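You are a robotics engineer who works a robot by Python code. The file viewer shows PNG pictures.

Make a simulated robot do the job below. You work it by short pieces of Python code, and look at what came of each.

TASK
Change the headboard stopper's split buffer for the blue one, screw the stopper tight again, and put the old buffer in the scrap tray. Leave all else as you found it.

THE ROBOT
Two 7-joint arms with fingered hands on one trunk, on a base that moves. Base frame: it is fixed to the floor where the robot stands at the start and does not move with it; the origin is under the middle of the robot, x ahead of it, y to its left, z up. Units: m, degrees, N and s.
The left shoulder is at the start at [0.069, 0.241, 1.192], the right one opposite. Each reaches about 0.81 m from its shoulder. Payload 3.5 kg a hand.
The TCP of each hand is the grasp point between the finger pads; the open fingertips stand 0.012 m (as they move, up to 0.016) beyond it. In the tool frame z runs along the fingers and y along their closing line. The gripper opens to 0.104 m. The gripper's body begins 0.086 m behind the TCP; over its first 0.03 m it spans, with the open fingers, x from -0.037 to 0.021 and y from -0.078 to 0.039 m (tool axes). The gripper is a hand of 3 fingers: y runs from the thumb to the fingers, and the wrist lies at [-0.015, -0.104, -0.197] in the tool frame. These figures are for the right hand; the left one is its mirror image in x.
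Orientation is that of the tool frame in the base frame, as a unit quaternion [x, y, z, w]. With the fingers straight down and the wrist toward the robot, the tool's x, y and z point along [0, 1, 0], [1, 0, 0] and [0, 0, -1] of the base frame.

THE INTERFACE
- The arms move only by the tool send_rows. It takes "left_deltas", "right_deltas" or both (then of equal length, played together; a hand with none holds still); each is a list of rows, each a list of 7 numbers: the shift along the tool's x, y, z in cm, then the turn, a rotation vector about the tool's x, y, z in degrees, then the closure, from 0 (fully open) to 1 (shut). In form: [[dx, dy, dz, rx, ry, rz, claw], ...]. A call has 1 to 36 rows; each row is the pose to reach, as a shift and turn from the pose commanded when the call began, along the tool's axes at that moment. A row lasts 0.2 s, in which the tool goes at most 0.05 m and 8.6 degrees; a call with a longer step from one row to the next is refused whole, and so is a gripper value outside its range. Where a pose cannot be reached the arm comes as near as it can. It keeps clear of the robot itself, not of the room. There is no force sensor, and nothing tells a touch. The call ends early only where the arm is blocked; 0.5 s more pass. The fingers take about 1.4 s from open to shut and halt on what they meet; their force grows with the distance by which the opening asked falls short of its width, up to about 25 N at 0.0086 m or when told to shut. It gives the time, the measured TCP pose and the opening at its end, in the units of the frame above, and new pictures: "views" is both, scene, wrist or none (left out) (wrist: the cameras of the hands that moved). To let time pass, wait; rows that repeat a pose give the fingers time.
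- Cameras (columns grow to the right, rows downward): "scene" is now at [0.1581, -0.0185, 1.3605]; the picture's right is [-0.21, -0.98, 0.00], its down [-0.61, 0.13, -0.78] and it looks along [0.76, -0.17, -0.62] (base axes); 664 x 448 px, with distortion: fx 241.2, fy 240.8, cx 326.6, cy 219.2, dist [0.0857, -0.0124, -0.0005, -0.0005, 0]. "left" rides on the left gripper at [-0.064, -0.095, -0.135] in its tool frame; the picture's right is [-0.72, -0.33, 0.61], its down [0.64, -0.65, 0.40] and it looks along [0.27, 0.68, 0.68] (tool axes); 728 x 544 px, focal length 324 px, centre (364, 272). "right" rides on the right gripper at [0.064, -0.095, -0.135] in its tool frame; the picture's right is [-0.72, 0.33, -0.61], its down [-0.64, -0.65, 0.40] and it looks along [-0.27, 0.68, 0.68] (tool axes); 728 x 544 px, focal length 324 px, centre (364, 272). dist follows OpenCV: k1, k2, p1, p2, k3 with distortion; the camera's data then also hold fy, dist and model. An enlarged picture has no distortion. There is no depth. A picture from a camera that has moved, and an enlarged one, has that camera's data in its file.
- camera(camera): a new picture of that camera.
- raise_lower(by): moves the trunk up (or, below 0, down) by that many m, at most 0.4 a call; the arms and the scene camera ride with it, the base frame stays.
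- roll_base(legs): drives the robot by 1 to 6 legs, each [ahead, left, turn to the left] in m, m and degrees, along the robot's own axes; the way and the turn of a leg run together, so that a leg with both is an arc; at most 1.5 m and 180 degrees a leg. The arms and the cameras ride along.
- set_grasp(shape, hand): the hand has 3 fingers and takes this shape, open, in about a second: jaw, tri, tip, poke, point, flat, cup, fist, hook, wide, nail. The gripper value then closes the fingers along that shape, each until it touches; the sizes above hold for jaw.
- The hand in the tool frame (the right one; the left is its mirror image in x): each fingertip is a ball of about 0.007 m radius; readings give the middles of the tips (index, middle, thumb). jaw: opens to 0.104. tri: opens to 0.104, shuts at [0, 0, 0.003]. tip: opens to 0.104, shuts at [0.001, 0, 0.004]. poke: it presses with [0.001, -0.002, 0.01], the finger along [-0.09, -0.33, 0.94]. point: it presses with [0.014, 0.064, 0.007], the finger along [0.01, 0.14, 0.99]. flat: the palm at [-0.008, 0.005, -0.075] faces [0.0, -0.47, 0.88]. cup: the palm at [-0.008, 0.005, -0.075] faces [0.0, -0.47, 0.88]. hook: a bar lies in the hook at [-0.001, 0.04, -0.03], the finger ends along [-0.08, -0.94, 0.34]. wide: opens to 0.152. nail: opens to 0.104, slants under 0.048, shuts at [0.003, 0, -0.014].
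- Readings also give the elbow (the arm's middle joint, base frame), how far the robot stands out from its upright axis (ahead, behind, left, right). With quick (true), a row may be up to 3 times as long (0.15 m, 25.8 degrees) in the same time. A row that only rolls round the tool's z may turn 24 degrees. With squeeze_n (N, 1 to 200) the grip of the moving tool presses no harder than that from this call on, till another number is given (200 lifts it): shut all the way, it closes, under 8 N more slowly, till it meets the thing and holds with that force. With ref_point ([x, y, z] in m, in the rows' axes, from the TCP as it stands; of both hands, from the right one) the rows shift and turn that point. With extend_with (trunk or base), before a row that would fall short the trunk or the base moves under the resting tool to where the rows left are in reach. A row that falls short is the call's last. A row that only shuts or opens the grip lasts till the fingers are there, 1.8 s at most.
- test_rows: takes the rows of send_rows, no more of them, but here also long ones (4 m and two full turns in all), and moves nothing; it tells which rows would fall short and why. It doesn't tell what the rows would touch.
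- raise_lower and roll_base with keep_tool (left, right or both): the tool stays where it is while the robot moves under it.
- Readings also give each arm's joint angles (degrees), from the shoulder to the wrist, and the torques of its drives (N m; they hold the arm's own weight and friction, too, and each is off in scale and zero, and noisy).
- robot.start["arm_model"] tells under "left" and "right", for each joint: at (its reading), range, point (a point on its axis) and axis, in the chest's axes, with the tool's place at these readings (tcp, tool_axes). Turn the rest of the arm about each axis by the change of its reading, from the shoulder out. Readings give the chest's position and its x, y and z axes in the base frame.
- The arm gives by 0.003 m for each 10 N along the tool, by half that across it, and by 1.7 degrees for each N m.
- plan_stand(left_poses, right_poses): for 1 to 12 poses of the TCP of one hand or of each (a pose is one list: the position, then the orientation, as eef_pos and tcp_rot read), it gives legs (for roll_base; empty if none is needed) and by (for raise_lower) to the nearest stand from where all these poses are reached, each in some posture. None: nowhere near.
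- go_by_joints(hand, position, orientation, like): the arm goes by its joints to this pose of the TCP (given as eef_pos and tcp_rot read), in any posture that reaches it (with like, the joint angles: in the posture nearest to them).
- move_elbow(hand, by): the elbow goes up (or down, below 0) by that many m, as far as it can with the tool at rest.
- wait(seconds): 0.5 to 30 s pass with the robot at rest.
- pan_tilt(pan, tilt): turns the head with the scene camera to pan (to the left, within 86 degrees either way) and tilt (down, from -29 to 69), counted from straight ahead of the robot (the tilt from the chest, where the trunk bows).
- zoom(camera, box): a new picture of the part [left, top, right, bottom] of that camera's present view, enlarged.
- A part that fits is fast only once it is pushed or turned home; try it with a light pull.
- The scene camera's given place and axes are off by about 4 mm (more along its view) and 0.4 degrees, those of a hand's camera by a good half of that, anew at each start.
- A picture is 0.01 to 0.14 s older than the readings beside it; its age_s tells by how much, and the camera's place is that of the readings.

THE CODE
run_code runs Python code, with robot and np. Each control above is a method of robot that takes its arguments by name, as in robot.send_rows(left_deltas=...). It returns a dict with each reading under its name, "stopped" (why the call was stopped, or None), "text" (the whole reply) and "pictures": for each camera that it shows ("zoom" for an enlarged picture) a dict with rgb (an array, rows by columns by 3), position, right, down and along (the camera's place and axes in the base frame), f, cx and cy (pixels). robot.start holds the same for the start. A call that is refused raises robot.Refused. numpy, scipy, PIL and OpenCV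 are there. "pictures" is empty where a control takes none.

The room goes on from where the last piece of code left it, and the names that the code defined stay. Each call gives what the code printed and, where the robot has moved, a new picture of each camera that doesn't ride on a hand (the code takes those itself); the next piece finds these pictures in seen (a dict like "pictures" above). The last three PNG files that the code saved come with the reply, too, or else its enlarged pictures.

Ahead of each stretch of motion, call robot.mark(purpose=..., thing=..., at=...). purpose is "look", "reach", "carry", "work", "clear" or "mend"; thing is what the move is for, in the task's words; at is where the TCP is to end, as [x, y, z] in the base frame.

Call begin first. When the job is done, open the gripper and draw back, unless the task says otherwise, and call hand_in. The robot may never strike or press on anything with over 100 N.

Request:
begin()

```text
The code runs in /workdir/runs/start0.
time: 0.0
left_eef_pos: [0.5517, 0.1759, 1.0305]
left_tcp_rot: [0.707, 0.707, 0.0, 0.0]
left_grip_width: 0.1035
left_shape: jaw
left_fingertips: [[-0.0058, 0.0578, 0.003], [0.0114, 0.0594, 0.0045], [0.0008, -0.0593, 0.0018]]
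left_joint angles: [54.5, 10.5, -18.3, 109.1, 14.2, -114.5, 22.7]
left_joint torques: [11.69, -0.57, 2.69, 3.25, -0.18, 0.7, 0.04]
left_elbow: [0.3059, 0.2831, 1.0062]
right_eef_pos: [0.5089, -0.2508, 0.9655]
right_tcp_rot: [0.707, 0.707, 0.0, 0.0]
right_grip_width: 0.1038
right_shape: jaw
right_fingertips: [[0.0067, 0.058, 0.0031], [-0.0111, 0.0591, 0.0044], [-0.0002, -0.0592, 0.0019]]
right_joint angles: [40.4, 33.9, -19.3, 120.7, 30.6, -101.6, 32.0]
right_joint torques: [9.26, 3.02, 3.35, 2.92, -0.25, 0.51, 0.04]
right_elbow: [0.2293, -0.4009, 0.9923]
trunk travel left (down, up): [-0.289, 0.465]
robot x, y, heading: [-0.0009, -0.001, 0.1]
stands out: [0.628, 0.24, 0.347, 0.474]
chest position: [0.0492, -0.0005, 1.1945]
chest axes: [[0.9907, 0.0, -0.1361], [0.0, 1.0, 0.0], [0.1361, 0.0, 0.9907]]
head pan, tilt: [-12.3, 38.6]
at 0 s; pictures: scene
```

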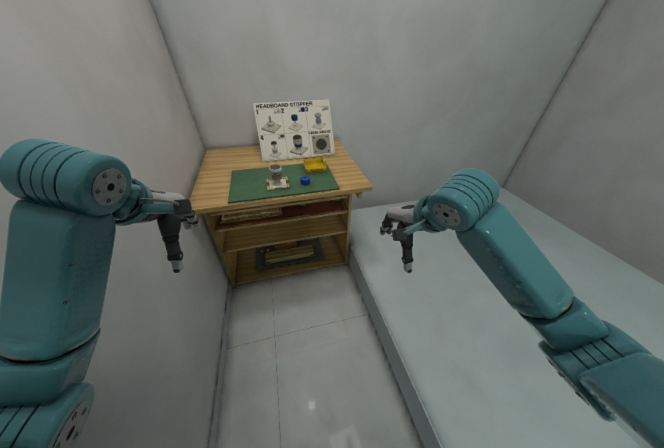

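```python
from PIL import Image
import cv2
def save(p,name):
    Image.fromarray(np.asarray(p['rgb']).astype(np.uint8)).save(name)
r=robot.zoom(camera='scene',box=[240,90,350,165]); z1=r['pictures']['zoom']; save(z1,'z1.png')
r=robot.zoom(camera='scene',box=[245,145,345,212]); z2=r['pictures']['zoom']; save(z2,'z2.png')
r=robot.zoom(camera='scene',box=[170,90,400,300]); z3=r['pictures']['zoom']; save(z3,'z3.png')
print({k:v for k,v in z2.items() if k!='rgb'}, z2['rgb'].shape)
print(robot.start.keys()); print(robot.start['arm_model'])
```

```text
{'position': array([ 0.1581, -0.0185,  1.3605]), 'right': array([-0.2124, -0.9772,  0.    ]), 'down': array([-0.61  ,  0.1326, -0.7813]), 'along': array([ 0.7634, -0.166 , -0.6242]), 'f': 1615.5, 'cx': 540.8, 'cy': 494.1, 'age_s': 0.1} (447, 664, 3)
dict_keys(['stopped', 'text', 'time', 'left_eef_pos', 'left_tcp_rot', 'left_grip_width', 'left_shape', 'left_fingertips', 'left_joint angles', 'left_joint torques', 'left_elbow', 'right_eef_pos', 'right_tcp_rot', 'right_grip_width', 'right_shape', 'right_fingertips', 'right_joint angles', 'right_joint torques', 'right_elbow', 'trunk travel left (down, up)', 'robot x, y, heading', 'stands out', 'chest position', 'chest axes', 'head pan, tilt', 'pictures', 'arm_model'])
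{'left': {'at': [54.49, 10.46, -18.27, 109.07, 14.16, -114.49, 22.68], 'range': [[-66.0, 170.0], [-23.0, 147.0], [-147.0, 147.0], [2.0, 144.0], [-164.0, 164.0], [-115.0, 115.0], [-172.0, 172.0]], 'point': [[0.02, 0.1735, 0.0], [0.02, 0.2405, 0.0], [0.0924, 0.2569, -0.0517], [0.2786, 0.2864, -0.151], [0.333, 0.2572, -0.0807], [0.3905, 0.1908, 0.0871], [0.4292, 0.1908, 0.048]], 'axis': [[0.0, -1.0, 0.0], [0.5809, 0.0, 0.814], [-0.8005, -0.1816, 0.5712], [-0.0418, -0.9338, -0.3554], [-0.3035, 0.3508, -0.8859], [-0.2733, -0.9228, -0.2717], [-0.7048, -0.0001, 0.7094]], 'slides': [False, False, False, False, False, False, False], 'tcp': [0.5207, 0.1757, -0.0942], 'tool_axes': [[-0.0002, 1.0, 0.0], [0.9907, 0.0002, 0.1359], [0.1359, 0.0, -0.9907]]}, 'right': {'at': [40.42, 33.88, -19.29, 120.65, 30.64, -101.64, 32.04], 'range': [[-66.0, 170.0], [-23.0, 147.0], [-147.0, 147.0], [2.0, 144.0], [-164.0, 164.0], [-115.0, 115.0], [-172.0, 172.0]], 'point': [[0.02, -0.1735, 0.0], [0.02, -0.2405, 0.0], [0.0687, -0.291, -0.0572], [0.2064, -0.4008, -0.1771], [0.2718, -0.3642, -0.1209], [0.3563, -0.2657, 0.0169], [0.3951, -0.2657, -0.0221]], 'axis': [[0.0, -1.0, 0.0], [-0.7614, 0.0, -0.6483], [0.5382, -0.5575, -0.6321], [-0.0896, -0.7835, 0.6149], [0.4466, 0.5202, 0.728], [0.3766, -0.8473, 0.3744], [0.7048, -0.0002, -0.7094]], 'slides': [False, False, False, False, False, False, False], 'tcp': [0.4866, -0.2507, -0.1643], 'tool_axes': [[-0.0004, 1.0, -0.0006], [0.9907, 0.0005, 0.136], [0.136, -0.0006, -0.9907]]}}
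at 0 s; pictures: z1.png, z2.png, z3.png
```

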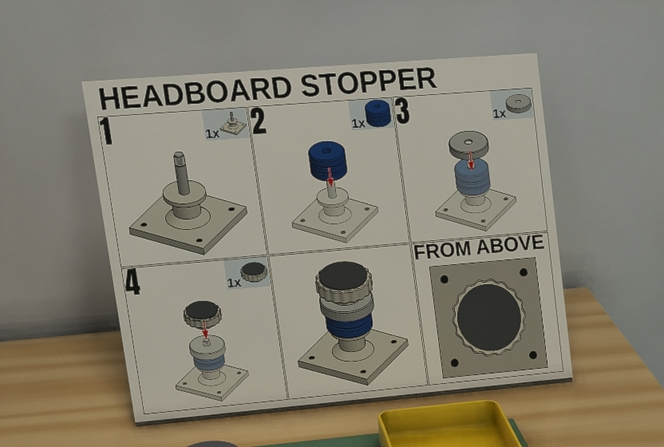

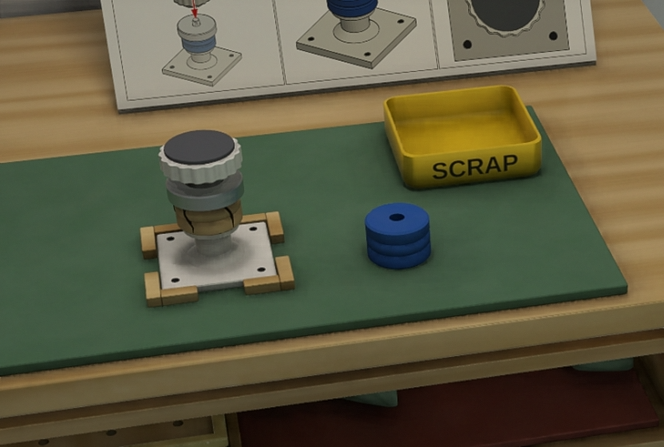

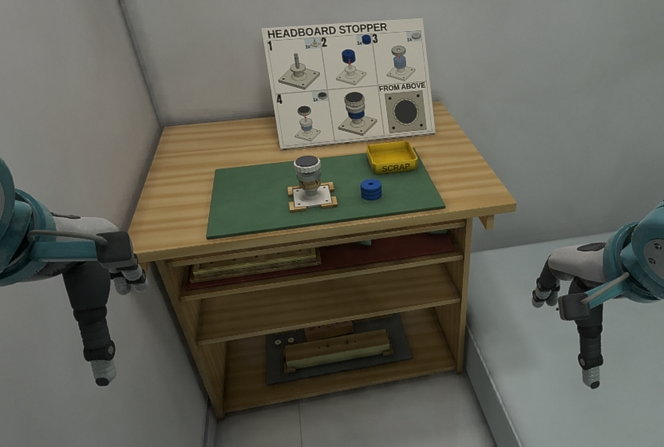

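```python
r=robot.camera(camera='scene'); S0=r['pictures']['scene']; print({k:v for k,v in S0.items() if k!='rgb'})
def ray(p,u,v):
    if 'dist' in p and p.get('dist') is not None:
        K=np.array([[p['f'],0,p['cx']],[0,p.get('fy',p['f']),p['cy']],[0,0,1]])
        xy=cv2.undistortPoints(np.array([[[u,v]]],float),K,np.array(p['dist'],float))[0,0]
    else:
        xy=[(u-p['cx'])/p['f'],(v-p['cy'])/p['f']]
    d=np.array(p['right'])*xy[0]+np.array(p['down'])*xy[1]+np.array(p['along'])
    return np.array(p['position'],float),d/np.linalg.norm(d)
def onz(p,u,v,z):
    o,d=ray(p,u,v); return o+d*(z-o[2])/d[2]
def proj(p,X):
    X=np.array(X,float)-p['position']
    c=np.array([X@p['right'],X@p['down'],X@p['along']])
    if p.get('dist') is not None:
        K=np.array([[p['f'],0,p['cx']],[0,p.get('fy',p['f']),p['cy']],[0,0,1]])
        return cv2.projectPoints(c[None],np.zeros(3),np.zeros(3),K,np.array(p['dist'],float))[0][0,0]
    return np.array([p['cx']+p['f']*c[0]/c[2],p['cy']+p['f']*c[1]/c[2]])
def tri(obs):
    A=np.zeros((3,3));b=np.zeros(3)
    rs=[ray(*o) for o in obs]
    for o,d in rs:
        M=np.eye(3)-np.outer(d,d);A+=M;b+=M@o
    X=np.linalg.solve(A,b)
    return X,[np.linalg.norm(np.cross(X-o,d)) for o,d in rs]
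for uv in [(219,419),(465,373)]:
    print('floor',onz(z3,*uv,0))
for uv in [(233,287),(216,447),(349,266),(430,447)]:
    print('floor',onz(S0,*uv,0))
for z in [0.6,0.65,0.7,0.75,0.8]:
    print(z,[onz(z3,*uv,z).round(3) for uv in [(516,205),(164,127),(445,101),(131,252),(470,220),(312,196)]])
r=robot.zoom(camera='scene',box=[256,158,298,196]); z4=r['pictures']['zoom']; save(z4,'z4.png')
r=robot.zoom(camera='scene',box=[330,160,664,447]); z5=r['pictures']['zoom']; save(z5,'z5.png')
r=robot.zoom(camera='scene',box=[0,100,330,447]); z6=r['pictures']['zoom']; save(z6,'z6.png')
```

```text
{'position': array([ 0.1581, -0.0185,  1.3605]), 'right': array([-0.2124, -0.9772,  0.    ]), 'down': array([-0.61  ,  0.1326, -0.7813]), 'along': array([ 0.7634, -0.166 , -0.6242]), 'f': 241.2, 'cx': 326.6, 'cy': 219.2, 'fy': 240.8, 'dist': array([ 0.0857, -0.0124, -0.0005, -0.0005,  0.    ]), 'model': 'radial', 'age_s': 0.1}
floor [1.24709488 0.37161758 0.        ]
floor [ 1.26250012 -0.42330629  0.        ]
floor [1.25197587 0.37477395 0.        ]
floor [0.4840442  0.36360195 0.        ]
floor [ 1.25560454 -0.42333417  0.        ]
floor [ 0.30058809 -0.47434258  0.        ]
0.6 [array([ 1.328, -0.555,  0.6  ]), array([2.103, 0.488, 0.6  ]), array([ 2.135, -0.561,  0.6  ]), array([1.319, 0.448, 0.6  ]), array([ 1.281, -0.407,  0.6  ]), array([ 1.498, -0.002,  0.6  ])]
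0.65 [array([ 1.251, -0.519,  0.65 ]), array([1.975, 0.455, 0.65 ]), array([ 2.005, -0.525,  0.65 ]), array([1.243, 0.418, 0.65 ]), array([ 1.207, -0.381,  0.65 ]), array([ 1.41 , -0.003,  0.65 ])]
0.7 [array([ 1.174, -0.484,  0.7  ]), array([1.847, 0.421, 0.7  ]), array([ 1.875, -0.49 ,  0.7  ]), array([1.167, 0.387, 0.7  ]), array([ 1.133, -0.356,  0.7  ]), array([ 1.322, -0.004,  0.7  ])]
0.75 [array([ 1.097, -0.449,  0.75 ]), array([1.719, 0.388, 0.75 ]), array([ 1.745, -0.454,  0.75 ]), array([1.09 , 0.356, 0.75 ]), array([ 1.06, -0.33,  0.75]), array([ 1.234, -0.005,  0.75 ])]
0.8 [array([ 1.02 , -0.414,  0.8  ]), array([1.591, 0.355, 0.8  ]), array([ 1.615, -0.418,  0.8  ]), array([1.014, 0.325, 0.8  ]), array([ 0.986, -0.305,  0.8  ]), array([ 1.146, -0.006,  0.8  ])]
at 0 s; pictures: z4.png, z5.png, z6.png
```

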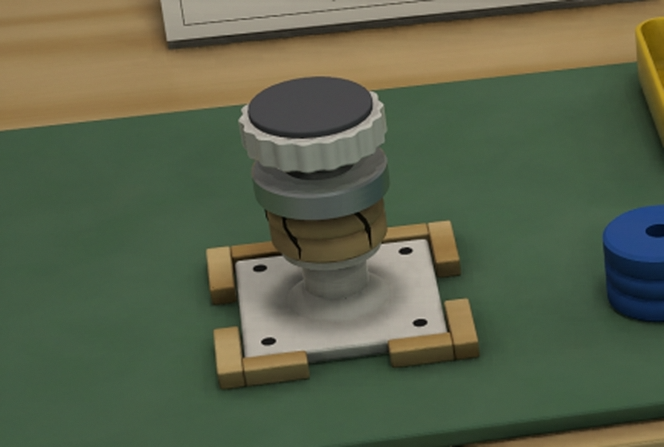

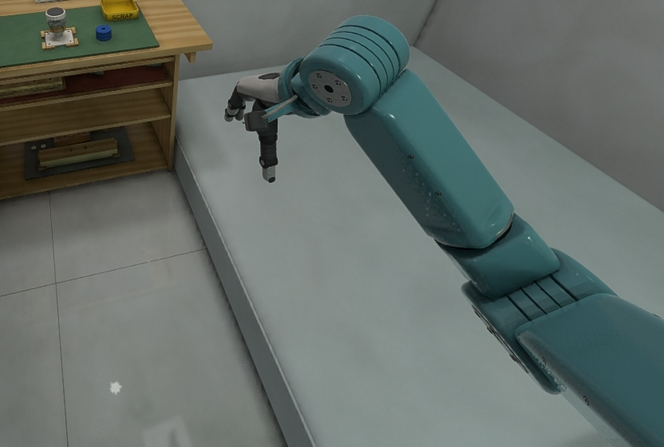

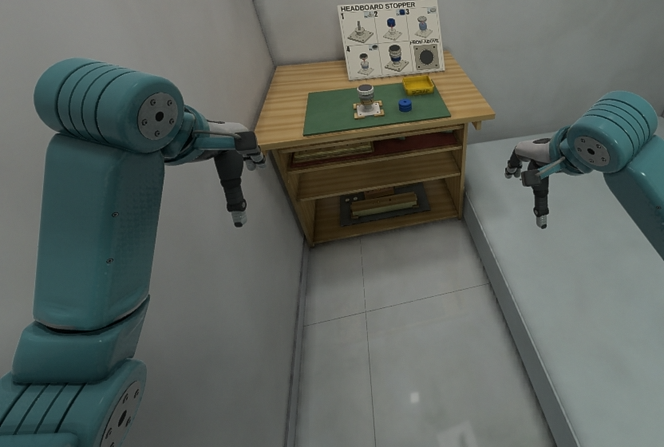

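```python
L0=robot.camera(camera='left')['pictures']['left']; R0=robot.camera(camera='right')['pictures']['right']
save(L0,'L0.png'); save(R0,'R0.png')
for p in (L0,R0): print({k:v for k,v in p.items() if k!='rgb'}, proj(p,[1.32,0,0.72]))
```

```text
{'position': array([0.4572, 0.1113, 1.166 ]), 'right': array([-0.3257, -0.7202, -0.6125]), 'down': array([-0.6538,  0.6396, -0.4044]), 'along': array([ 0.6829,  0.2687, -0.6793]), 'f': 324.0, 'cx': 364.0, 'cy': 272.0, 'age_s': 0.117} [391.17422402 101.06085817]
{'position': array([ 0.4143, -0.1871,  1.1029]), 'right': array([ 0.3267, -0.7178,  0.6148]), 'down': array([-0.6525, -0.6419, -0.4027]), 'along': array([ 0.6837, -0.2696, -0.6781]), 'f': 324.0, 'cx': 364.0, 'cy': 272.0, 'age_s': 0.112} [335.13079876  54.20537986]
at 0 s; pictures: L0.png, R0.png
```

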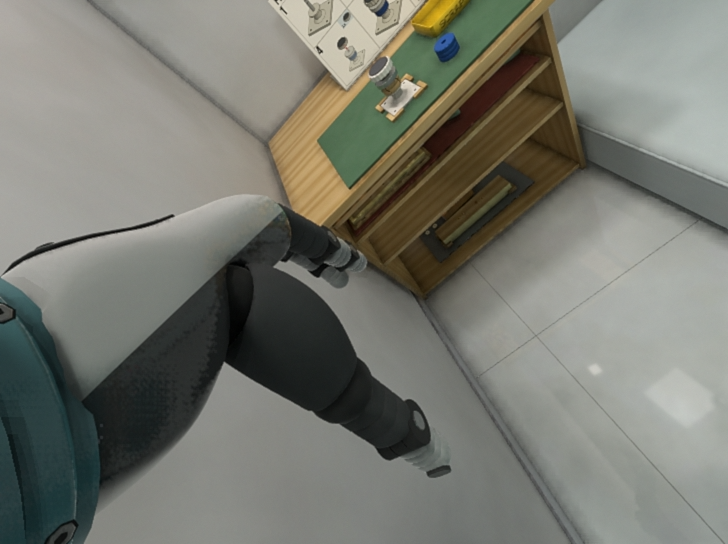

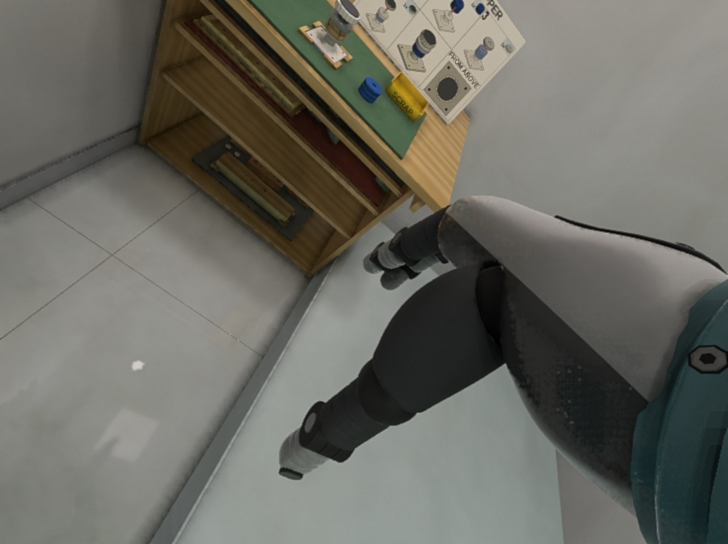

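```python
zL=robot.zoom(camera='left',box=[350,10,490,130])['pictures']['zoom']; save(zL,'zL.png')
zR=robot.zoom(camera='right',box=[285,0,435,125])['pictures']['zoom']; save(zR,'zR.png')
```

```text
at 0 s; pictures: zL.png, zR.png
```

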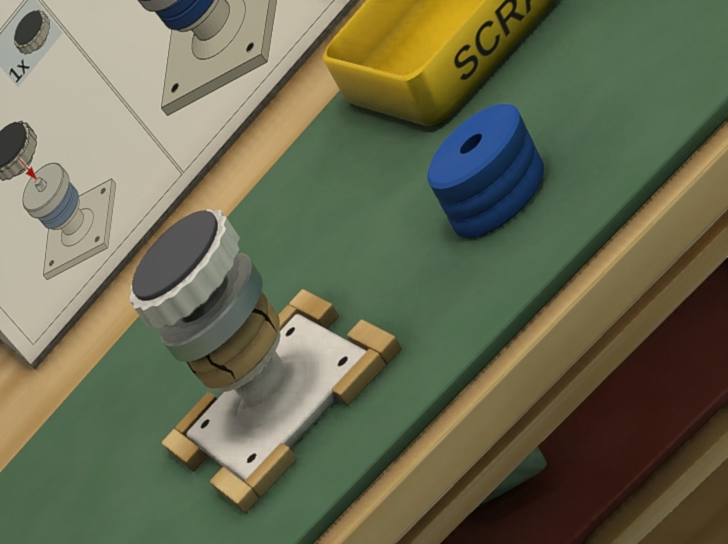

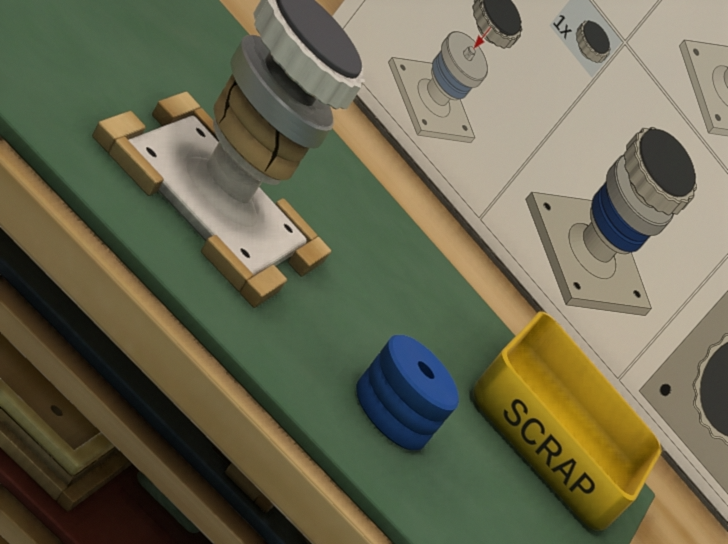

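```python
pts={'hFL':[(z4,268,341),(zL,251,458),(zR,151,151)],
'hFR':[(z4,420,323),(zL,343,361),(zR,244,253)],
'hBL':[(z4,260,268),(zL,205,424),(zR,200,132)],
'hBR':[(z4,405,251),(zL,290,331),(zR,288,228)],
'blue':[(z2,397,217),(zL,470,144),(zR,426,370)],
'knob':[(z4,310,106),(zL,175,255),(zR,320,32)],
'topFR':[(z3,516,205),(R0,447,204)],
'matFL':[(z3,207,237),(L0,350,187)],
'matFR':[(z3,445,206),(R0,403,158)],
'matBL':[(z3,215,169),(L0,318,140)],
'topBL':[(z3,164,127),(L0,267,143)],
'floorL':[(z3,219,419),(L0,423,297),(R0,141,145)],
'floorR':[(z3,465,373),(L0,585,166),(R0,309,276)],
}
for k,v in pts.items():
    X,e=tri(v); print(k,X.round(4),np.round(e,4))
```

```text
hFL [1.1577 0.0253 0.7788] [0.0022 0.0019 0.0008]
hFR [ 1.1584 -0.0341  0.779 ] [0.0022 0.002  0.0011]
hBL [1.2164 0.0264 0.7787] [0.0022 0.002  0.001 ]
hBR [ 1.218  -0.0329  0.7789] [0.0021 0.002  0.0009]
blue [ 1.1727 -0.1328  0.8011] [0.0024 0.0018 0.0011]
knob [ 1.1879 -0.0038  0.8615] [0.0016 0.0015 0.0007]
topFR [ 0.9402 -0.3747  0.8507] [0.0026 0.0026]
matFL [1.0724 0.2048 0.7772] [0.0013 0.0013]
matFR [ 1.0737 -0.2774  0.7831] [0.0003 0.0003]
matBL [1.3561 0.2111 0.7802] [0.0003 0.0003]
topBL [1.6204 0.3652 0.7901] [0.0032 0.0032]
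floorL [ 1.2796  0.3835 -0.0316] [0.0059 0.0104 0.0057]
floorR [ 1.2664 -0.4106  0.0082] [0.0141 0.0036 0.0112]
at 0 s; pictures: none, as the robot has not moved
```

```python
from scipy.spatial.transform import Rotation as Rot
from scipy.optimize import least_squares
AM=robot.start['arm_model']
def fk(hand,q,full=False):
    m=AM[hand]; R=np.eye(3); t=np.zeros(3); P=[]
    for i in range(7):
        a=np.array(m['axis'][i]); a=a/np.linalg.norm(a); p=np.array(m['point'][i])
        P.append(R@p+t)
        Ri=Rot.from_rotvec(a*np.radians(q[i]-m['at'][i])).as_matrix()
        t=t+R@(p-Ri@p); R=R@Ri
    pos=R@np.array(m['tcp'])+t; Rt=R@np.array(m['tool_axes']).T
    return (pos,Rt,P) if full else (pos,Rt)
CH=np.array(robot.start['chest axes']).T; CP=np.array(robot.start['chest position'])
p,Rt,P=fk('right',AM['right']['at'],True); print(CH@p+CP,(CH@Rt).round(3),[(CH@x+CP).round(3) for x in P])
R_DOWN=np.array([[0,1,0],[1,0,0],[0,0,-1.]]).T
def Rz(d): return Rot.from_euler('z',d,degrees=True).as_matrix()
def Rdown(yaw): return Rz(yaw)@R_DOWN
def ik(hand,pos,R,q0,CH=CH,CP=CP,margin=3):
    rg=np.array(AM[hand]['range']); lo=rg[:,0]+margin; hi=rg[:,1]-margin
    q0=np.clip(q0,lo+.1,hi-.1)
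    def f(q):
        p,Rt=fk(hand,q)
        return np.r_[(CH@p+CP-pos)*100,Rot.from_matrix(CH@Rt@R.T).as_rotvec()*30,(q-q0)*0.002]
    s=least_squares(f,q0,bounds=(lo,hi),max_nfev=40)
    return s.x,np.linalg.norm(s.fun[:6])
import time
t=time.time()
for dx in [0.40,0.48,0.55]:
  for dy in [0.05,-0.05]:
    pos=np.array([dx,dy,0.855]); res=[]
    for sg in (1,-1):
        q=np.array(AM['right']['at']); last=None
        for yaw in range(30,30+sg*200,sg*15):
            q,e=ik('right',pos,Rdown(yaw),q)
            if e>0.15: break
            last=(yaw,q.round(0),(CH@fk('right',q,True)[2][3]+CP).round(2))
        res.append(last)
    print(dx,dy,res)
print(time.time()-t)
```

```text
[ 0.50891339 -0.2512      0.96550173] [[-0.     1.    -0.   ]
 [ 1.     0.    -0.001]
 [-0.001 -0.    -1.   ]] [array([ 0.069, -0.174,  1.192]), array([ 0.069, -0.241,  1.192]), array([ 0.109, -0.292,  1.128]), array([ 0.23 , -0.401,  0.991]), array([ 0.302, -0.365,  1.038]), array([ 0.404, -0.266,  1.163]), array([ 0.438, -0.266,  1.119])]
0.4 0.05 [(210, array([  79.,  -20.,  -91.,   41.,   94., -112., -146.]), array([ 0.33, -0.11,  1.11])), (-30, array([  23.,  -20.,  -52.,   97.,  -40., -112.,   66.]), array([ 0.16, -0.12,  0.93]))]
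0.4 -0.05 [(225, array([  83.,    1.,  -96.,   73.,   95., -112., -149.]), array([ 0.36, -0.22,  1.11])), (-45, array([  14.,  -18.,  -40.,  110.,  -52., -112.,   60.]), array([ 0.12, -0.13,  0.91]))]
0.48 0.05 [(150, array([  79.,  -20.,  -63.,   13.,   86.,  -98., -119.]), array([ 0.33, -0.11,  1.12])), (-30, array([  40.,  -17.,  -51.,   82.,  -23., -108.,   73.]), array([ 0.24, -0.13,  0.96]))]
0.48 -0.05 [(210, array([  84.,  -11.,  -98.,   32.,   96., -112., -165.]), array([ 0.35, -0.15,  1.12])), (-45, array([  31.,  -14.,  -37.,   94.,  -36., -112.,   68.]), array([ 0.2 , -0.15,  0.93]))]
0.55 0.05 [(105, array([ 71., -10., -41.,  31.,  68., -81., -79.]), array([ 0.34, -0.17,  1.08])), (-45, array([  63.,  -20.,  -60.,   50.,    1., -103.,   97.]), array([ 0.3 , -0.11,  1.05]))]
0.55 -0.05 [(120, array([ 72.,  -1., -42.,  31.,  74., -94., -98.]), array([ 0.35, -0.22,  1.08])), (-60, array([  49.,  -16.,  -36.,   66.,  -26., -111.,   87.]), array([ 0.27, -0.14,  0.99]))]
7.508239984512329
at 0 s; pictures: none, as the robot has not moved
```

```python
robot.mark(purpose='reach',thing='headboard stopper',at=[1.25,-0.265,0.965])
r=robot.roll_base(legs=[[0.74,-0.012,0]]); print(r['text'])
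```

```text
time: 4.0
left_eef_pos: [1.282, 0.1636, 1.0316]
left_tcp_rot: [0.707, 0.707, 0.0, 0.0]
left_grip_width: 0.1035
left_shape: jaw
left_fingertips: [[-0.0058, 0.0578, 0.003], [0.0114, 0.0594, 0.0045], [0.0008, -0.0593, 0.0018]]
left_joint angles: [54.5, 10.5, -18.3, 109.1, 14.2, -114.5, 22.7]
left_joint torques: [11.32, -0.31, 2.83, 3.07, -0.3, 0.7, 0.11]
left_elbow: [1.0375, 0.2752, 1.0049]
right_eef_pos: [1.2397, -0.2633, 0.967]
right_tcp_rot: [0.707, 0.707, 0.0, 0.0]
right_grip_width: 0.1038
right_shape: jaw
right_fingertips: [[0.0067, 0.058, 0.0031], [-0.0111, 0.0591, 0.0044], [-0.0002, -0.0592, 0.0019]]
right_joint angles: [40.4, 33.9, -19.3, 120.6, 30.6, -101.7, 32.0]
right_joint torques: [9.15, 3.16, 3.74, 2.93, -0.27, 0.63, 0.04]
right_elbow: [0.9592, -0.4117, 0.9923]
trunk travel left (down, up): [-0.289, 0.465]
robot x, y, heading: [0.7327, -0.0111, -0.1]
stands out: [0.627, 0.24, 0.347, 0.474]
chest position: [0.7789, -0.0125, 1.1941]
chest axes: [[0.9908, 0.0, -0.1354], [0.0, 1.0, 0.0], [0.1354, 0.0, 0.9908]]
head pan, tilt: [-12.3, 38.6]
at 4 s; pictures: scene
```

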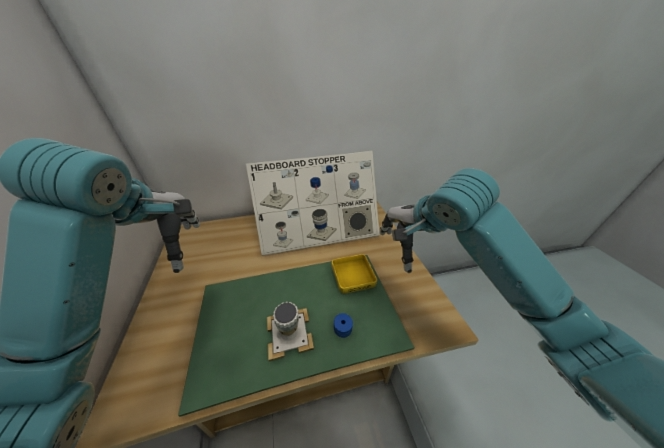

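```python
ST=r
S1=seen['scene']; print({k:v for k,v in S1.items() if k!='rgb'})
a1=robot.zoom(camera='scene',box=[245,295,335,365])['pictures']['zoom']; save(a1,'a1.png')
a2=robot.zoom(camera='scene',box=[300,250,420,345])['pictures']['zoom']; save(a2,'a2.png')
a3=robot.zoom(camera='scene',box=[240,145,390,260])['pictures']['zoom']; save(a3,'a3.png')
```

```text
{'position': array([ 0.8881, -0.0303,  1.3607]), 'right': array([-2.124e-01, -9.772e-01, -2.000e-04]), 'down': array([-0.6094,  0.1326, -0.7817]), 'along': array([ 0.7639, -0.1659, -0.6237]), 'f': 241.2, 'cx': 326.6, 'cy': 219.2, 'fy': 240.8, 'dist': array([ 0.0857, -0.0124, -0.0005, -0.0005,  0.    ]), 'model': 'radial', 'age_s': 0.108}
at 4 s; pictures: a1.png, a2.png, a3.png
```

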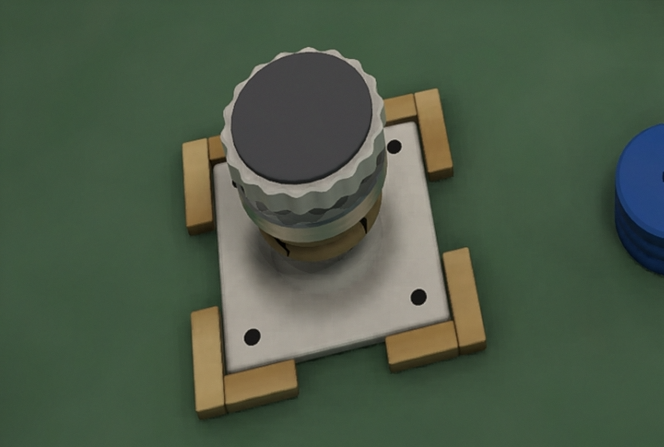

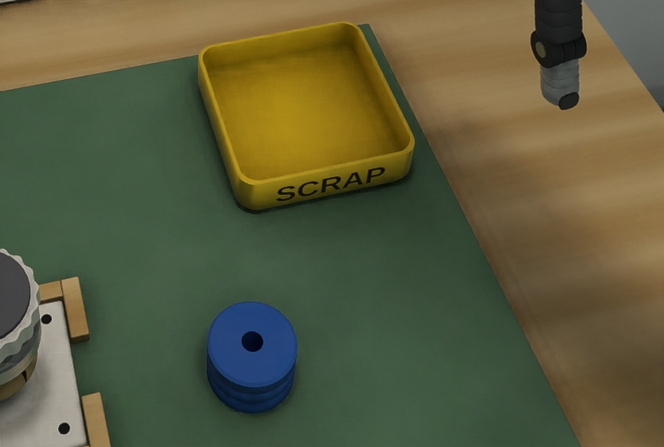

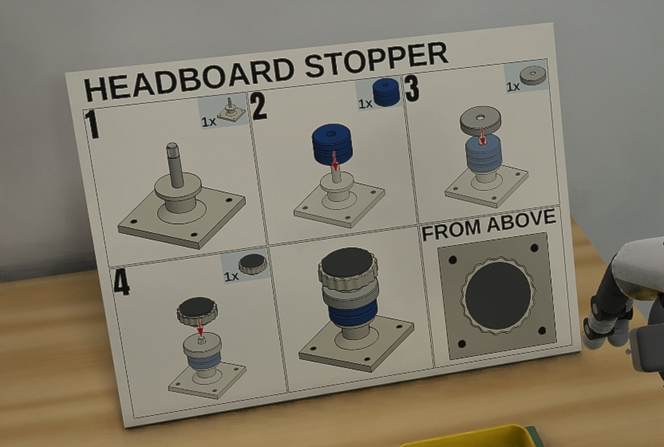

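```python
pts['hFL'].append((a1,252.3,337)); pts['hFR'].append((a1,418.5,297)); pts['hBR'].append((a1,394,147)); pts['blue'].append((a2,252.3,341.5)); pts['knob'].append((a1,302,117))
for k in ['hFL','hFR','hBR','blue','knob']:
    X,e=tri(pts[k]); print(k,X.round(4),np.round(e,4))
    X,e=tri([pts[k][0],pts[k][-1]]); print('   scene only',X.round(4),np.round(e,4))
def circ(p,c,r,n=72):
    return np.array([proj(p,np.array(c)+r*np.array([np.cos(t),np.sin(t),0])) for t in np.linspace(0,2*np.pi,n)])
def overlay(p,circs,name,scale=1,points=()):
    im=np.ascontiguousarray(np.asarray(p['rgb']).astype(np.uint8))
    if scale!=1: im=cv2.resize(im,None,fx=scale,fy=scale,interpolation=cv2.INTER_CUBIC)
    for c,r in circs:
        for x in circ(p,c,r,48): cv2.circle(im,(int(round((x[0]+.5)*scale-.5)),int(round((x[1]+.5)*scale-.5))),1,(255,0,0),-1)
    for X in points:
        x=proj(p,X); cv2.drawMarker(im,(int(round((x[0]+.5)*scale-.5)),int(round((x[1]+.5)*scale-.5))),(0,255,0),cv2.MARKER_CROSS,9,1)
    Image.fromarray(im).save(name)
zk=0.862
print('knob w',np.linalg.norm(onz(a1,221,128,zk-.002)-onz(a1,386,110,zk-.002)), 'pad',np.linalg.norm(onz(a1,231.5,126,zk)-onz(a1,373,108,zk)))
print('blue w',np.linalg.norm(onz(a2,207.5,346,.802)-onz(a2,297,343,.802)),'hole',np.linalg.norm(onz(a2,241.5,341,.802)-onz(a2,263,341,.802)))
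print('tray',[onz(a2,*uv,0.797).round(3) for uv in [(198,48),(357,20),(416,150),(242,186)]])
print('card',[tri([(z1,*u),(a3,*v)])[0].round(3) for u,v in [((82,82),(66,72)),((537,54),(553,23)),((572,379),(580,350)),((135,423),(125,427))]])
# heights from the far side view
def zat(p,u,v,c,rad):
    # height of a point on the near rim (radius rad) of a circle about vertical axis c
    o,d=ray(p,u,v); h=np.linalg.norm(np.array(c[:2])-o[:2])-rad
    return o[2]+d[2]*h/np.linalg.norm(d[:2])
c=tri(pts['knob'][:3])[0]
for nm,uv,rad in [('pad top',(314,136),.0215),('knob top',(316,144),.025),('knob bot',(317,171),.025),('wash top',(322,200),.023),('wash bot',(323,219),.023),('buf bot',(330,261),.019),('flange bot',(331,270),.017)]:
    print(nm,round(zat(z4,*uv,c,rad),4))
for nm,a,b,z in [('knob',(238,125),(387,112),.856),('washer',(252,183),(389,170),.84),('buffer',(270,232),(386,220),.82),('neck',(303,280),(367,273),.795)]:
    print(nm,np.linalg.norm(onz(z4,*a,z)-onz(z4,*b,z)))
cb=tri(pts['blue'][:3])[0]
print('blue top/bot',zat(z2,399,235,cb,.02),zat(z2,400,269,cb,.02))
```

```text
hFL [1.1648 0.0256 0.7754] [0.0025 0.0012 0.0025 0.0012]
   scene only [1.1675 0.0246 0.7718] [0.0007 0.0007]
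hFR [ 1.1662 -0.0343  0.7752] [0.0025 0.0013 0.0027 0.0012]
   scene only [ 1.1691 -0.0355  0.7714] [0.0007 0.0007]
hBR [ 1.2256 -0.033   0.7755] [0.0025 0.0014 0.0024 0.0011]
   scene only [ 1.2292 -0.0341  0.7713] [0.0006 0.0006]
blue [ 1.1782 -0.1336  0.7987] [0.0025 0.0011 0.0023 0.0009]
   scene only [ 1.181  -0.1354  0.7951] [0.0005 0.0005]
knob [ 1.1948 -0.0036  0.859 ] [0.0021 0.001  0.0021 0.001 ]
   scene only [ 1.1979 -0.0043  0.8558] [0.0006 0.0006]
knob w 0.055522498187008794 pad 0.04747062144822961
blue w 0.045230528114210834 hole 0.01086552141798587
tray [array([ 1.379, -0.153,  0.797]), array([ 1.38 , -0.261,  0.797]), array([ 1.274, -0.26 ,  0.797]), array([ 1.272, -0.153,  0.797])]
card [array([1.64 , 0.066, 1.017]), array([ 1.644, -0.357,  1.019]), array([ 1.493, -0.36 ,  0.757]), array([1.484, 0.062, 0.757])]
pad top 0.8586
knob top 0.857
knob bot 0.8458
wash top 0.8323
wash bot 0.8242
buf bot 0.8036
flange bot 0.7984
knob 0.056710123031190114
washer 0.05203689902782978
buffer 0.04452830874015746
neck 0.025014675108470323
blue top/bot 0.7966376520841661 0.7692857008545951
at 4 s; pictures: none, as the robot has not moved
```

```python
R1=robot.camera(camera='right')['pictures']['right']; save(R1,'R1.png')
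class C: pass
cmd=C(); cmd.p=np.array([1.239,-0.263,0.9662]); cmd.R=Rdown(0); cmd.claw=0.0
LOG=[]
def row_of(p,R,claw):
    d=cmd.R.T@(np.array(p)-cmd.p)*100; rv=Rot.from_matrix(cmd.R.T@R).as_rotvec(degrees=True)
    return [*map(float,d),*map(float,rv),float(np.clip(claw,0,1))]
def yaw_of(R): 
    y=R[:,1]; return np.degrees(np.arctan2(y[1],y[0]))
def meas(r): return np.array(r['right_eef_pos']),Rot.from_quat(r['right_tcp_rot']).as_matrix()
def test(poses):
    t=robot.test_rows(right_deltas=[row_of(p,Rdown(y),cmd.claw) for p,y in poses]); print(t['text']); return t
K=np.array([1.195,-0.004,0.855])
for y0 in (-30,):
    test([(K+[0,0,.05],y0),(K,y0)]+[(K,y) for y in range(y0+15,215,15)])
```

```text
right hand would fall short: row 17, 18 (row 17: joint 2, 6, 7 at its end (1 is at the shoulder); short by 0.002 m and 48.0 degrees; the last pose is in reach with the trunk moved by -0.15 m; with extend_with the robot looks for a place from which the rows are in reach)
right fingertips at the last pose, as now bent (base frame): [[1.148, -0.038, 0.852], [1.139, -0.024, 0.851], [1.247, 0.026, 0.853]]
at 4 s; pictures: scene, R1.png
```

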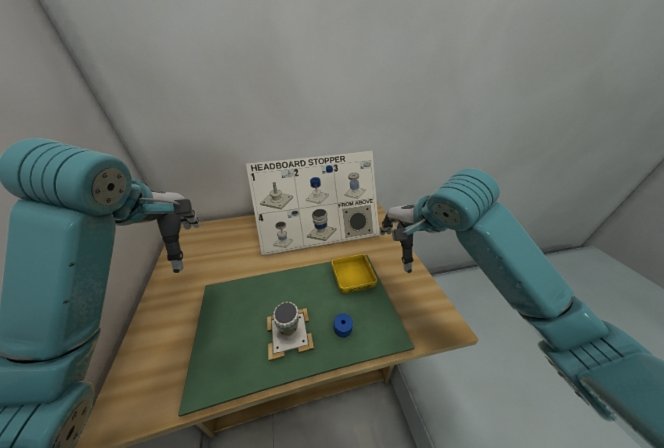

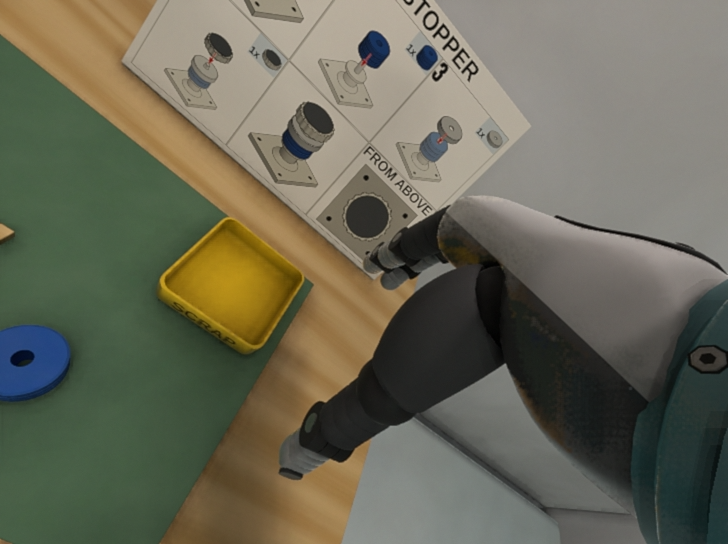

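```python
print('blue',tri([(R1,21.5,358),(a2,252.3,341.5)]))
def smooth(t): return t*t*(3-2*t)
def send(poses,views='none',**kw):
    rows=[row_of(p,R,c) for p,R,c in poses]
    r=robot.send_rows(right_deltas=rows,views=views,**kw)
    if r['stopped'] or 'short' in r['text']:
        print('!!',r['text'])
    cmd.p,cmd.R,cmd.claw=np.array(poses[-1][0],float),poses[-1][1],poses[-1][2]
    p,R=meas(r); LOG.append((cmd.p.copy(),cmd.R.copy(),r))
    print('t',r['time'],'cmd',cmd.p.round(4),round(yaw_of(cmd.R),1),'| err mm',((p-cmd.p)*1000).round(1),'rot',Rot.from_matrix(R@cmd.R.T).as_rotvec(degrees=True).round(2),'w',r['right_grip_width'])
    print('  tips',r['right_fingertips'],'q',r['right_joint angles'],'tau',r['right_joint torques'])
    return r
def seg(p0,y0,c0,p1,y1,c1,n,ease=True):
    out=[]
    for i in range(1,n+1):
        s=smooth(i/n) if ease else i/n
        out.append((np.array(p0)+(np.array(p1)-np.array(p0))*s,Rdown(y0+(y1-y0)*s),c0+(c1-c0)*s))
    return out
cmd.yaw=0
def go(p,y,c,n,**kw):
    r=send(seg(cmd.p,cmd.yaw,cmd.claw,p,y,c,n),**kw); cmd.yaw=y; return r
robot.mark(purpose='reach',thing='stopper knob',at=[1.195,-0.004,0.895])
p0=cmd.p.copy(); p1=np.array([1.195,-0.004,0.895]); poses=[]
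n=10
for i in range(1,n+1):
    s=smooth(i/n); p=p0+(p1-p0)*s; p[2]=p0[2]+(p1[2]-p0[2])*s**2.5
    poses.append((p,Rdown(-20*s),0.2*s))
r=send(poses,views='wrist'); cmd.yaw=-20
W1=r['pictures']['right']; save(W1,'W1.png'); print({k:v for k,v in W1.items() if k!='rgb'})
```

```text
blue (array([ 1.17738877, -0.13225028,  0.8043286 ]), [np.float64(0.0015071802747016843), np.float64(0.0015071802747011836)])
t 6.5 cmd [ 1.195 -0.004  0.895] -20.0 | err mm [-1.7  0.3  0.3] rot [0.   0.   0.05] w 0.0831
  tips [[0.0067, 0.0478, 0.0039], [-0.0113, 0.0484, 0.0033], [-0.0007, -0.0476, 0.0032]] q [61.3, 4.8, -72.6, 102.4, 16.0, -114.2, 91.1] tau [10.23, -2.3, 4.41, 3.1, -0.53, 0.15, 0.0]
{'position': array([1.1259, 0.0887, 1.0307]), 'right': array([ 0.0604, -0.7867,  0.6144]), 'down': array([-0.8309, -0.3808, -0.4058]), 'along': array([ 0.5532, -0.486 , -0.6766]), 'f': 324.0, 'cx': 364.0, 'cy': 272.0, 'age_s': 0.123}
at 6 s; pictures: scene, W1.png
```

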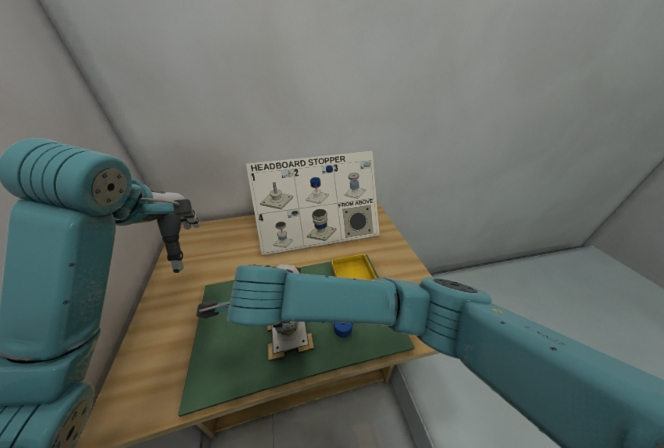

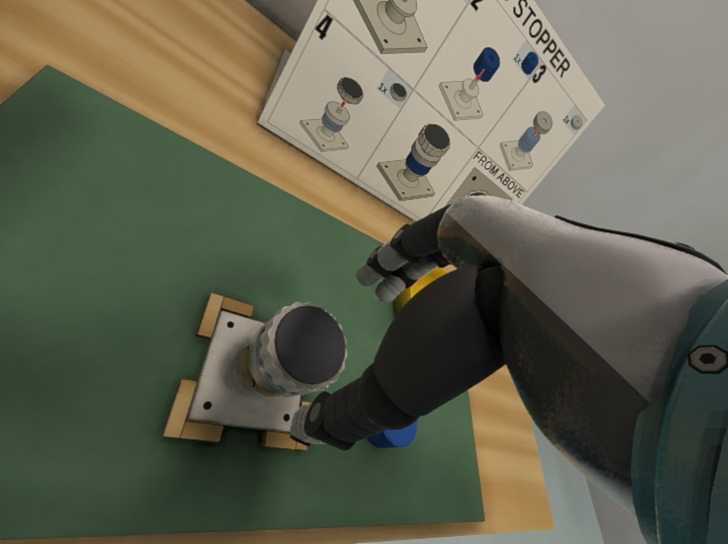

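```python
b1=robot.zoom(camera='right',box=[170,285,370,450])['pictures']['zoom']; save(b1,'b1.png'); print({k:v for k,v in b1.items() if k!='rgb'},b1['rgb'].shape)
```

```text
{'position': array([1.1259, 0.0887, 1.0307]), 'right': array([ 0.0604, -0.7867,  0.6144]), 'down': array([-0.8309, -0.3808, -0.4058]), 'along': array([ 0.5532, -0.486 , -0.6766]), 'f': 1068.2, 'cx': 673.9, 'cy': -42.9, 'age_s': 0.123} (544, 728, 3)
at 6 s; pictures: b1.png
```

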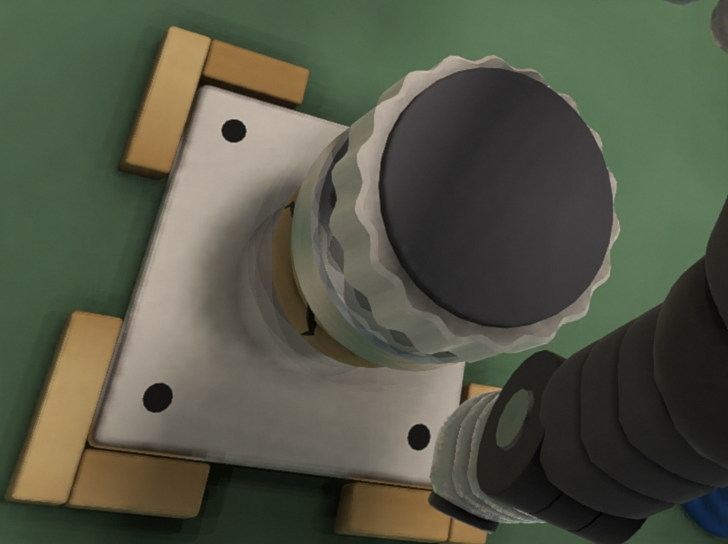

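```python
def blob(p,u,v,rad=22,thr=None):
    g=np.asarray(p['rgb']).astype(float).mean(2)
    y0,x0=int(v-rad),int(u-rad); sub=g[max(y0,0):y0+2*rad+1,max(x0,0):x0+2*rad+1]
    if thr is None: thr=(g[int(v),int(u)]+np.percentile(sub,70))/2
    n,lab=cv2.connectedComponents((sub<thr).astype(np.uint8)); m=lab==lab[int(v)-max(y0,0),int(u)-max(x0,0)]
    yy,xx=np.nonzero(m); return xx.mean()+max(x0,0),yy.mean()+max(y0,0)
H={'hFL':[(b1,*blob(b1,158,397)),(a1,*blob(a1,252,337,14))],'hFR':[(b1,*blob(b1,419,437)),(a1,*blob(a1,418,297,14))]}
for k in H: print(k,[h[1:] for h in H[k]],tri(H[k]))
def edge_pts(p,u,v,rmax,thr,dark=True,n=90):
    g=cv2.GaussianBlur(np.asarray(p['rgb']).astype(np.float32).mean(2),(0,0),0.8); out=[]
    for t in np.linspace(0,2*np.pi,n,endpoint=False):
        rr=np.arange(5,rmax,0.25); xs=(u+rr*np.cos(t)).astype(np.float32); ys=(v+rr*np.sin(t)).astype(np.float32)
        val=cv2.remap(g,xs[None],ys[None],cv2.INTER_LINEAR)[0]
        i=np.nonzero(val>thr if dark else val<thr)[0]
        if len(i): out.append((xs[i[0]],ys[i[0]]))
    return np.array(out)
def fitcirc(p,uv,z):
    P=np.array([onz(p,u,v,z)[:2] for u,v in uv]); c0=P.mean(0)
    s=least_squares(lambda x:(np.linalg.norm(P-x[:2],axis=1)-x[2])*1000,[*c0,.02],loss='cauchy',f_scale=0.2)
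    return s.x,np.median(np.abs(s.fun))
eb=edge_pts(b1,497,197,160,95); ea=edge_pts(a1,302,117,90,105)
for z in (0.855,0.858,0.861,0.864):
    print(z,fitcirc(b1,eb,z),fitcirc(a1,ea,z))
hBL=blob(b1,234,131); hBR=blob(a1,394,147,12)
for z in (0.772,0.775,0.778,0.781):
    A=onz(b1,*hBL,z);B=onz(b1,*H['hFR'][0][1:],z);C_=onz(a1,*hBR,z);D=onz(a1,*H['hFL'][1][1:],z)
    print(z,((A+B)/2).round(4),np.linalg.norm(A-B).round(4),((C_+D)/2).round(4),np.linalg.norm(C_-D).round(4))
```

```text
hFL [(np.float64(157.3933236574746), np.float64(397.40058055152394)), (np.float64(251.71296296296296), np.float64(336.75925925925924))] (array([1.16894574, 0.02689634, 0.76666552]), [np.float64(0.0014201324803259866), np.float64(0.001420132480325624)])
hFR [(np.float64(418.4439655172414), np.float64(436.64008620689657)), (np.float64(418.2068965517241), np.float64(296.67487684729065))] (array([ 1.16990279, -0.03425327,  0.76830522]), [np.float64(0.0009155817543775019), np.float64(0.0009155817543775053)])
0.855 (array([ 1.19968471, -0.00167164,  0.02518986]), np.float64(0.2524540454888514)) (array([ 1.19887031, -0.00358883,  0.02452725]), np.float64(0.15616737627017693))
0.858 (array([ 1.19842232e+00, -1.28346604e-04,  2.47607832e-02]), np.float64(0.24888272466911698)) (array([ 1.19702678, -0.00374725,  0.02438158]), np.float64(0.15524927316700082))
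0.861 (array([1.19715996, 0.00141488, 0.02433165]), np.float64(0.24526580542507184)) (array([ 1.19518326, -0.00390568,  0.02423591]), np.float64(0.1543382346948438))
0.864 (array([1.1958976 , 0.00295807, 0.02390249]), np.float64(0.2416296826494111)) (array([ 1.19333974, -0.00406409,  0.02409024]), np.float64(0.15342097847731612))
0.772 [ 1.1983e+00 -6.0000e-04  7.7200e-01] 0.0864 [ 1.1983 -0.004   0.772 ] 0.0852
0.775 [1.1975e+00 4.0000e-04 7.7500e-01] 0.0854 [ 1.1967 -0.0041  0.775 ] 0.0847
0.778 [1.1966 0.0015 0.778 ] 0.0844 [ 1.1952 -0.0043  0.778 ] 0.0843
0.781 [1.1958 0.0025 0.781 ] 0.0834 [ 1.1936 -0.0044  0.781 ] 0.0839
at 6 s; pictures: none, as the robot has not moved
```

```python
AX=np.array([1.1985,0.0002]); G=np.array([-0.002,0,0.0])
def tcp_for(ax,z,yaw,g=None):
    g=G if g is None else g
    p=np.array([ax[0],ax[1],z])-Rdown(yaw)@np.array([g[0],g[1],0]); return p
robot.mark(purpose='reach',thing='stopper knob',at=list(tcp_for(AX,0.855,-20)))
pg=tcp_for(AX,0.855,-20)
poses=seg(cmd.p,-20,0.2,pg,-20,0.25,5)+[(pg,Rdown(-20),1.0)]
r=send(poses,views='wrist')
W2=r['pictures']['right']; save(W2,'W2.png')
b2=robot.zoom(camera='right',box=[200,260,440,440])['pictures']['zoom']; save(b2,'b2.png')
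def tipcentre(r,rad=None):
    T=np.array(r['right_fingertips'])[:,:2]
    if rad is None:
        s=least_squares(lambda x:np.linalg.norm(T-x[:2],axis=1)-x[2],[0,0,.03]); return s.x
    s=least_squares(lambda x:np.linalg.norm(T-x[:2],axis=1)-rad,[0,0]); return s.x
print(tipcentre(r))
```

```text
t 9.6 cmd [1.1992 0.0021 0.855 ] -20.0 | err mm [ 1.8 -0.8 -1.3] rot [0.   0.   0.05] w 0.0479
  tips [[0.0068, 0.0313, 0.0042], [-0.0106, 0.0314, 0.0038], [0.0006, -0.0315, 0.0029]] q [58.2, 4.4, -75.0, 96.9, 12.8, -107.9, 91.7] tau [10.07, -3.06, 3.99, 3.31, -0.6, 0.02, 0.08]
[-0.00207747  0.00047039  0.03208231]
at 10 s; pictures: scene, W2.png, b2.png
```

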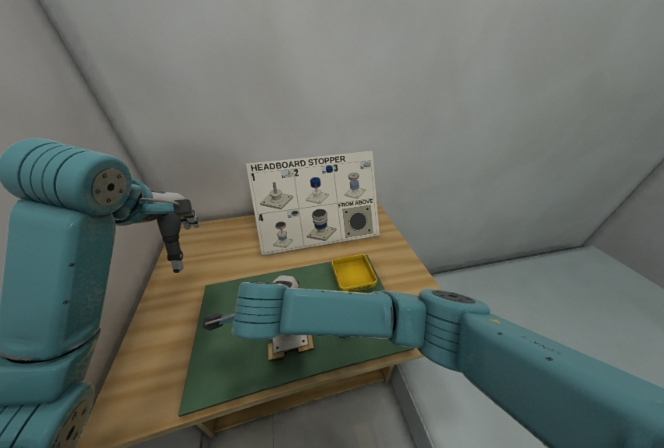

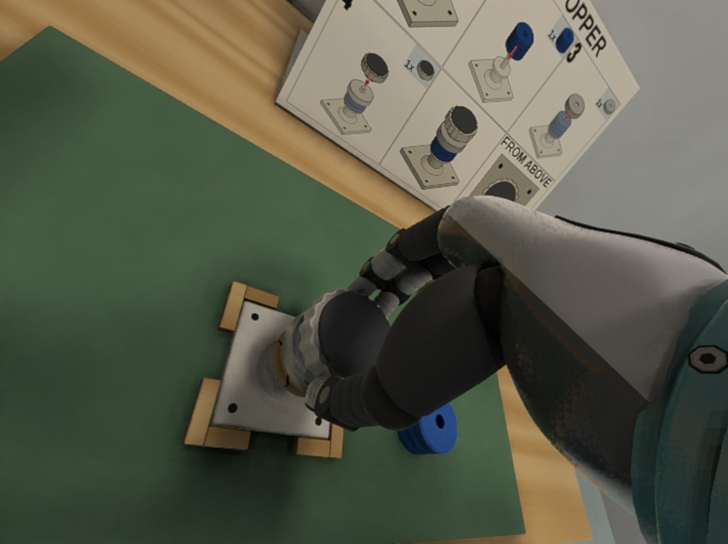

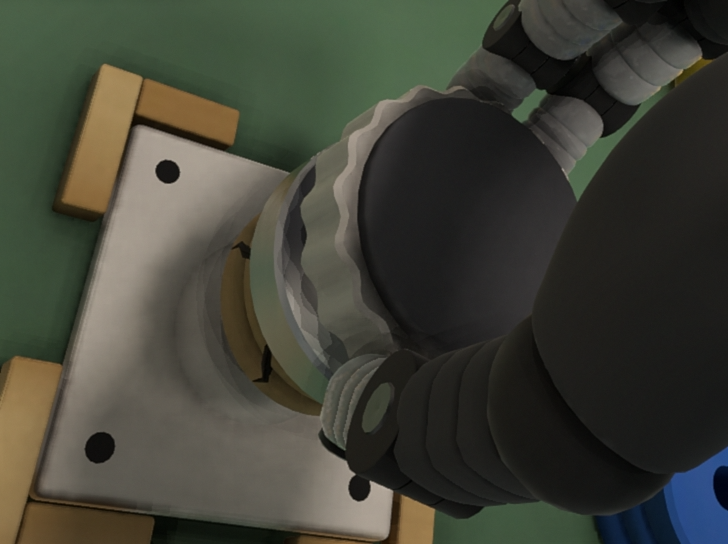

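```python
def fit3(p,uv,rad,x0):
    # horizontal circle of known radius: centre in 3D
    def f(x):
        P=np.array([onz(p,u,v,x[2])[:2] for u,v in uv]); return (np.linalg.norm(P-x[:2],axis=1)-rad)*1000
    s=least_squares(f,x0,loss='cauchy',f_scale=0.2); return s.x,np.median(np.abs(s.fun))
hb=blob(b2,168,171); hf=blob(b2,100,447); hr=blob(b2,360,488,16)
from itertools import product
def plate(p,obs,x0=[1.198,0,.775,0]):
    off={'BL':(.03,.03),'FL':(-.03,.03),'FR':(-.03,-.03),'BR':(.03,-.03)}
    def f(x): return np.concatenate([proj(p,np.array(x[:3])+Rz(x[3])@np.array([*off[k],0]))-np.array(uv) for k,uv in obs.items()])
    s=least_squares(f,x0,x_scale=[.001,.001,.001,1]); return s.x.round(4),np.abs(s.fun).max().round(2)
print(plate(b2,{'BL':hb,'FL':hf,'FR':hr}))
print(plate(b1,{'BL':hBL,'FL':H['hFL'][0][1:],'FR':H['hFR'][0][1:]}))
print(plate(a1,{'BR':hBR,'FL':H['hFL'][1][1:],'FR':H['hFR'][1][1:]}))
p,R=meas(r); T=[p+R@np.array(t) for t in r['right_fingertips']]
overlay(b2,[([1.1995,0,.859],.0245),([1.1995,0,.857],.0275),([1.1995,0,.846],.0275)],'o.png',points=T)
```

```text
(array([1.1984, 0.0022, 0.7758, 1.783 ]), np.float64(1.15))
(array([1.1970e+00, 1.0000e-03, 7.7660e-01, 1.3975e+00]), np.float64(0.03))
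(array([ 1.1973, -0.0041,  0.774 ,  1.264 ]), np.float64(0.17))
at 10 s; pictures: o.png
```

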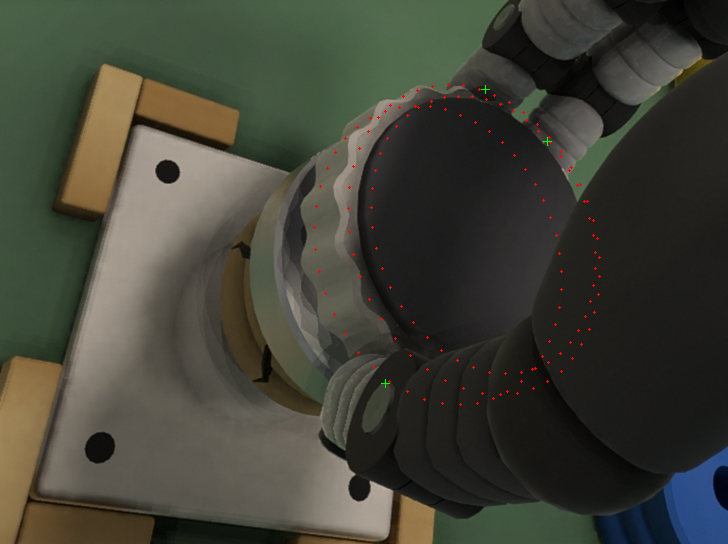

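```python
def turn(ax,z0,z1,y0,y1,claw,step=8.3,g=None):
    D=abs(y1-y0); 
    # trapezoid profile
    ramp=[0.35,0.7]; n=int(np.ceil(D/step-2*sum(ramp))); w=np.array(ramp+[1]*max(n,0)+ramp[::-1]); s=np.cumsum(w)/w.sum()
    return [(tcp_for(ax,z0+(z1-z0)*k,y0+(y1-y0)*k,g),Rdown(y0+(y1-y0)*k),claw) for k in s]
robot.mark(purpose='work',thing='stopper knob',at=list(tcp_for(AX,0.856,159)))
r=send(turn(AX,0.855,0.856,-20,159,1.0),views='wrist'); cmd.yaw=159
W3=r['pictures']['right']; save(W3,'W3.png')
b3=robot.zoom(camera='right',box=[200,260,440,440])['pictures']['zoom']; save(b3,'b3.png')
a4=robot.zoom(camera='scene',box=[245,295,335,365])['pictures']['zoom']; save(a4,'a4.png')
print(tipcentre(r))
```

```text
t 15.0 cmd [ 1.1978 -0.0017  0.856 ] 159.0 | err mm [ 1.5  0.2 -1.1] rot [-0.09 -0.06  0.06] w 0.0425
  tips [[0.0068, 0.0313, 0.0042], [-0.011, 0.0306, 0.0043], [-0.0003, -0.031, 0.0032]] q [79.5, -5.9, -81.7, 37.4, 104.0, -98.1, -115.9] tau [13.83, -1.81, 3.7, 1.6, 0.74, -0.29, 0.13]
[-0.0009074   0.0006238   0.03162963]
at 15 s; pictures: scene, W3.png, b3.png, a4.png
```

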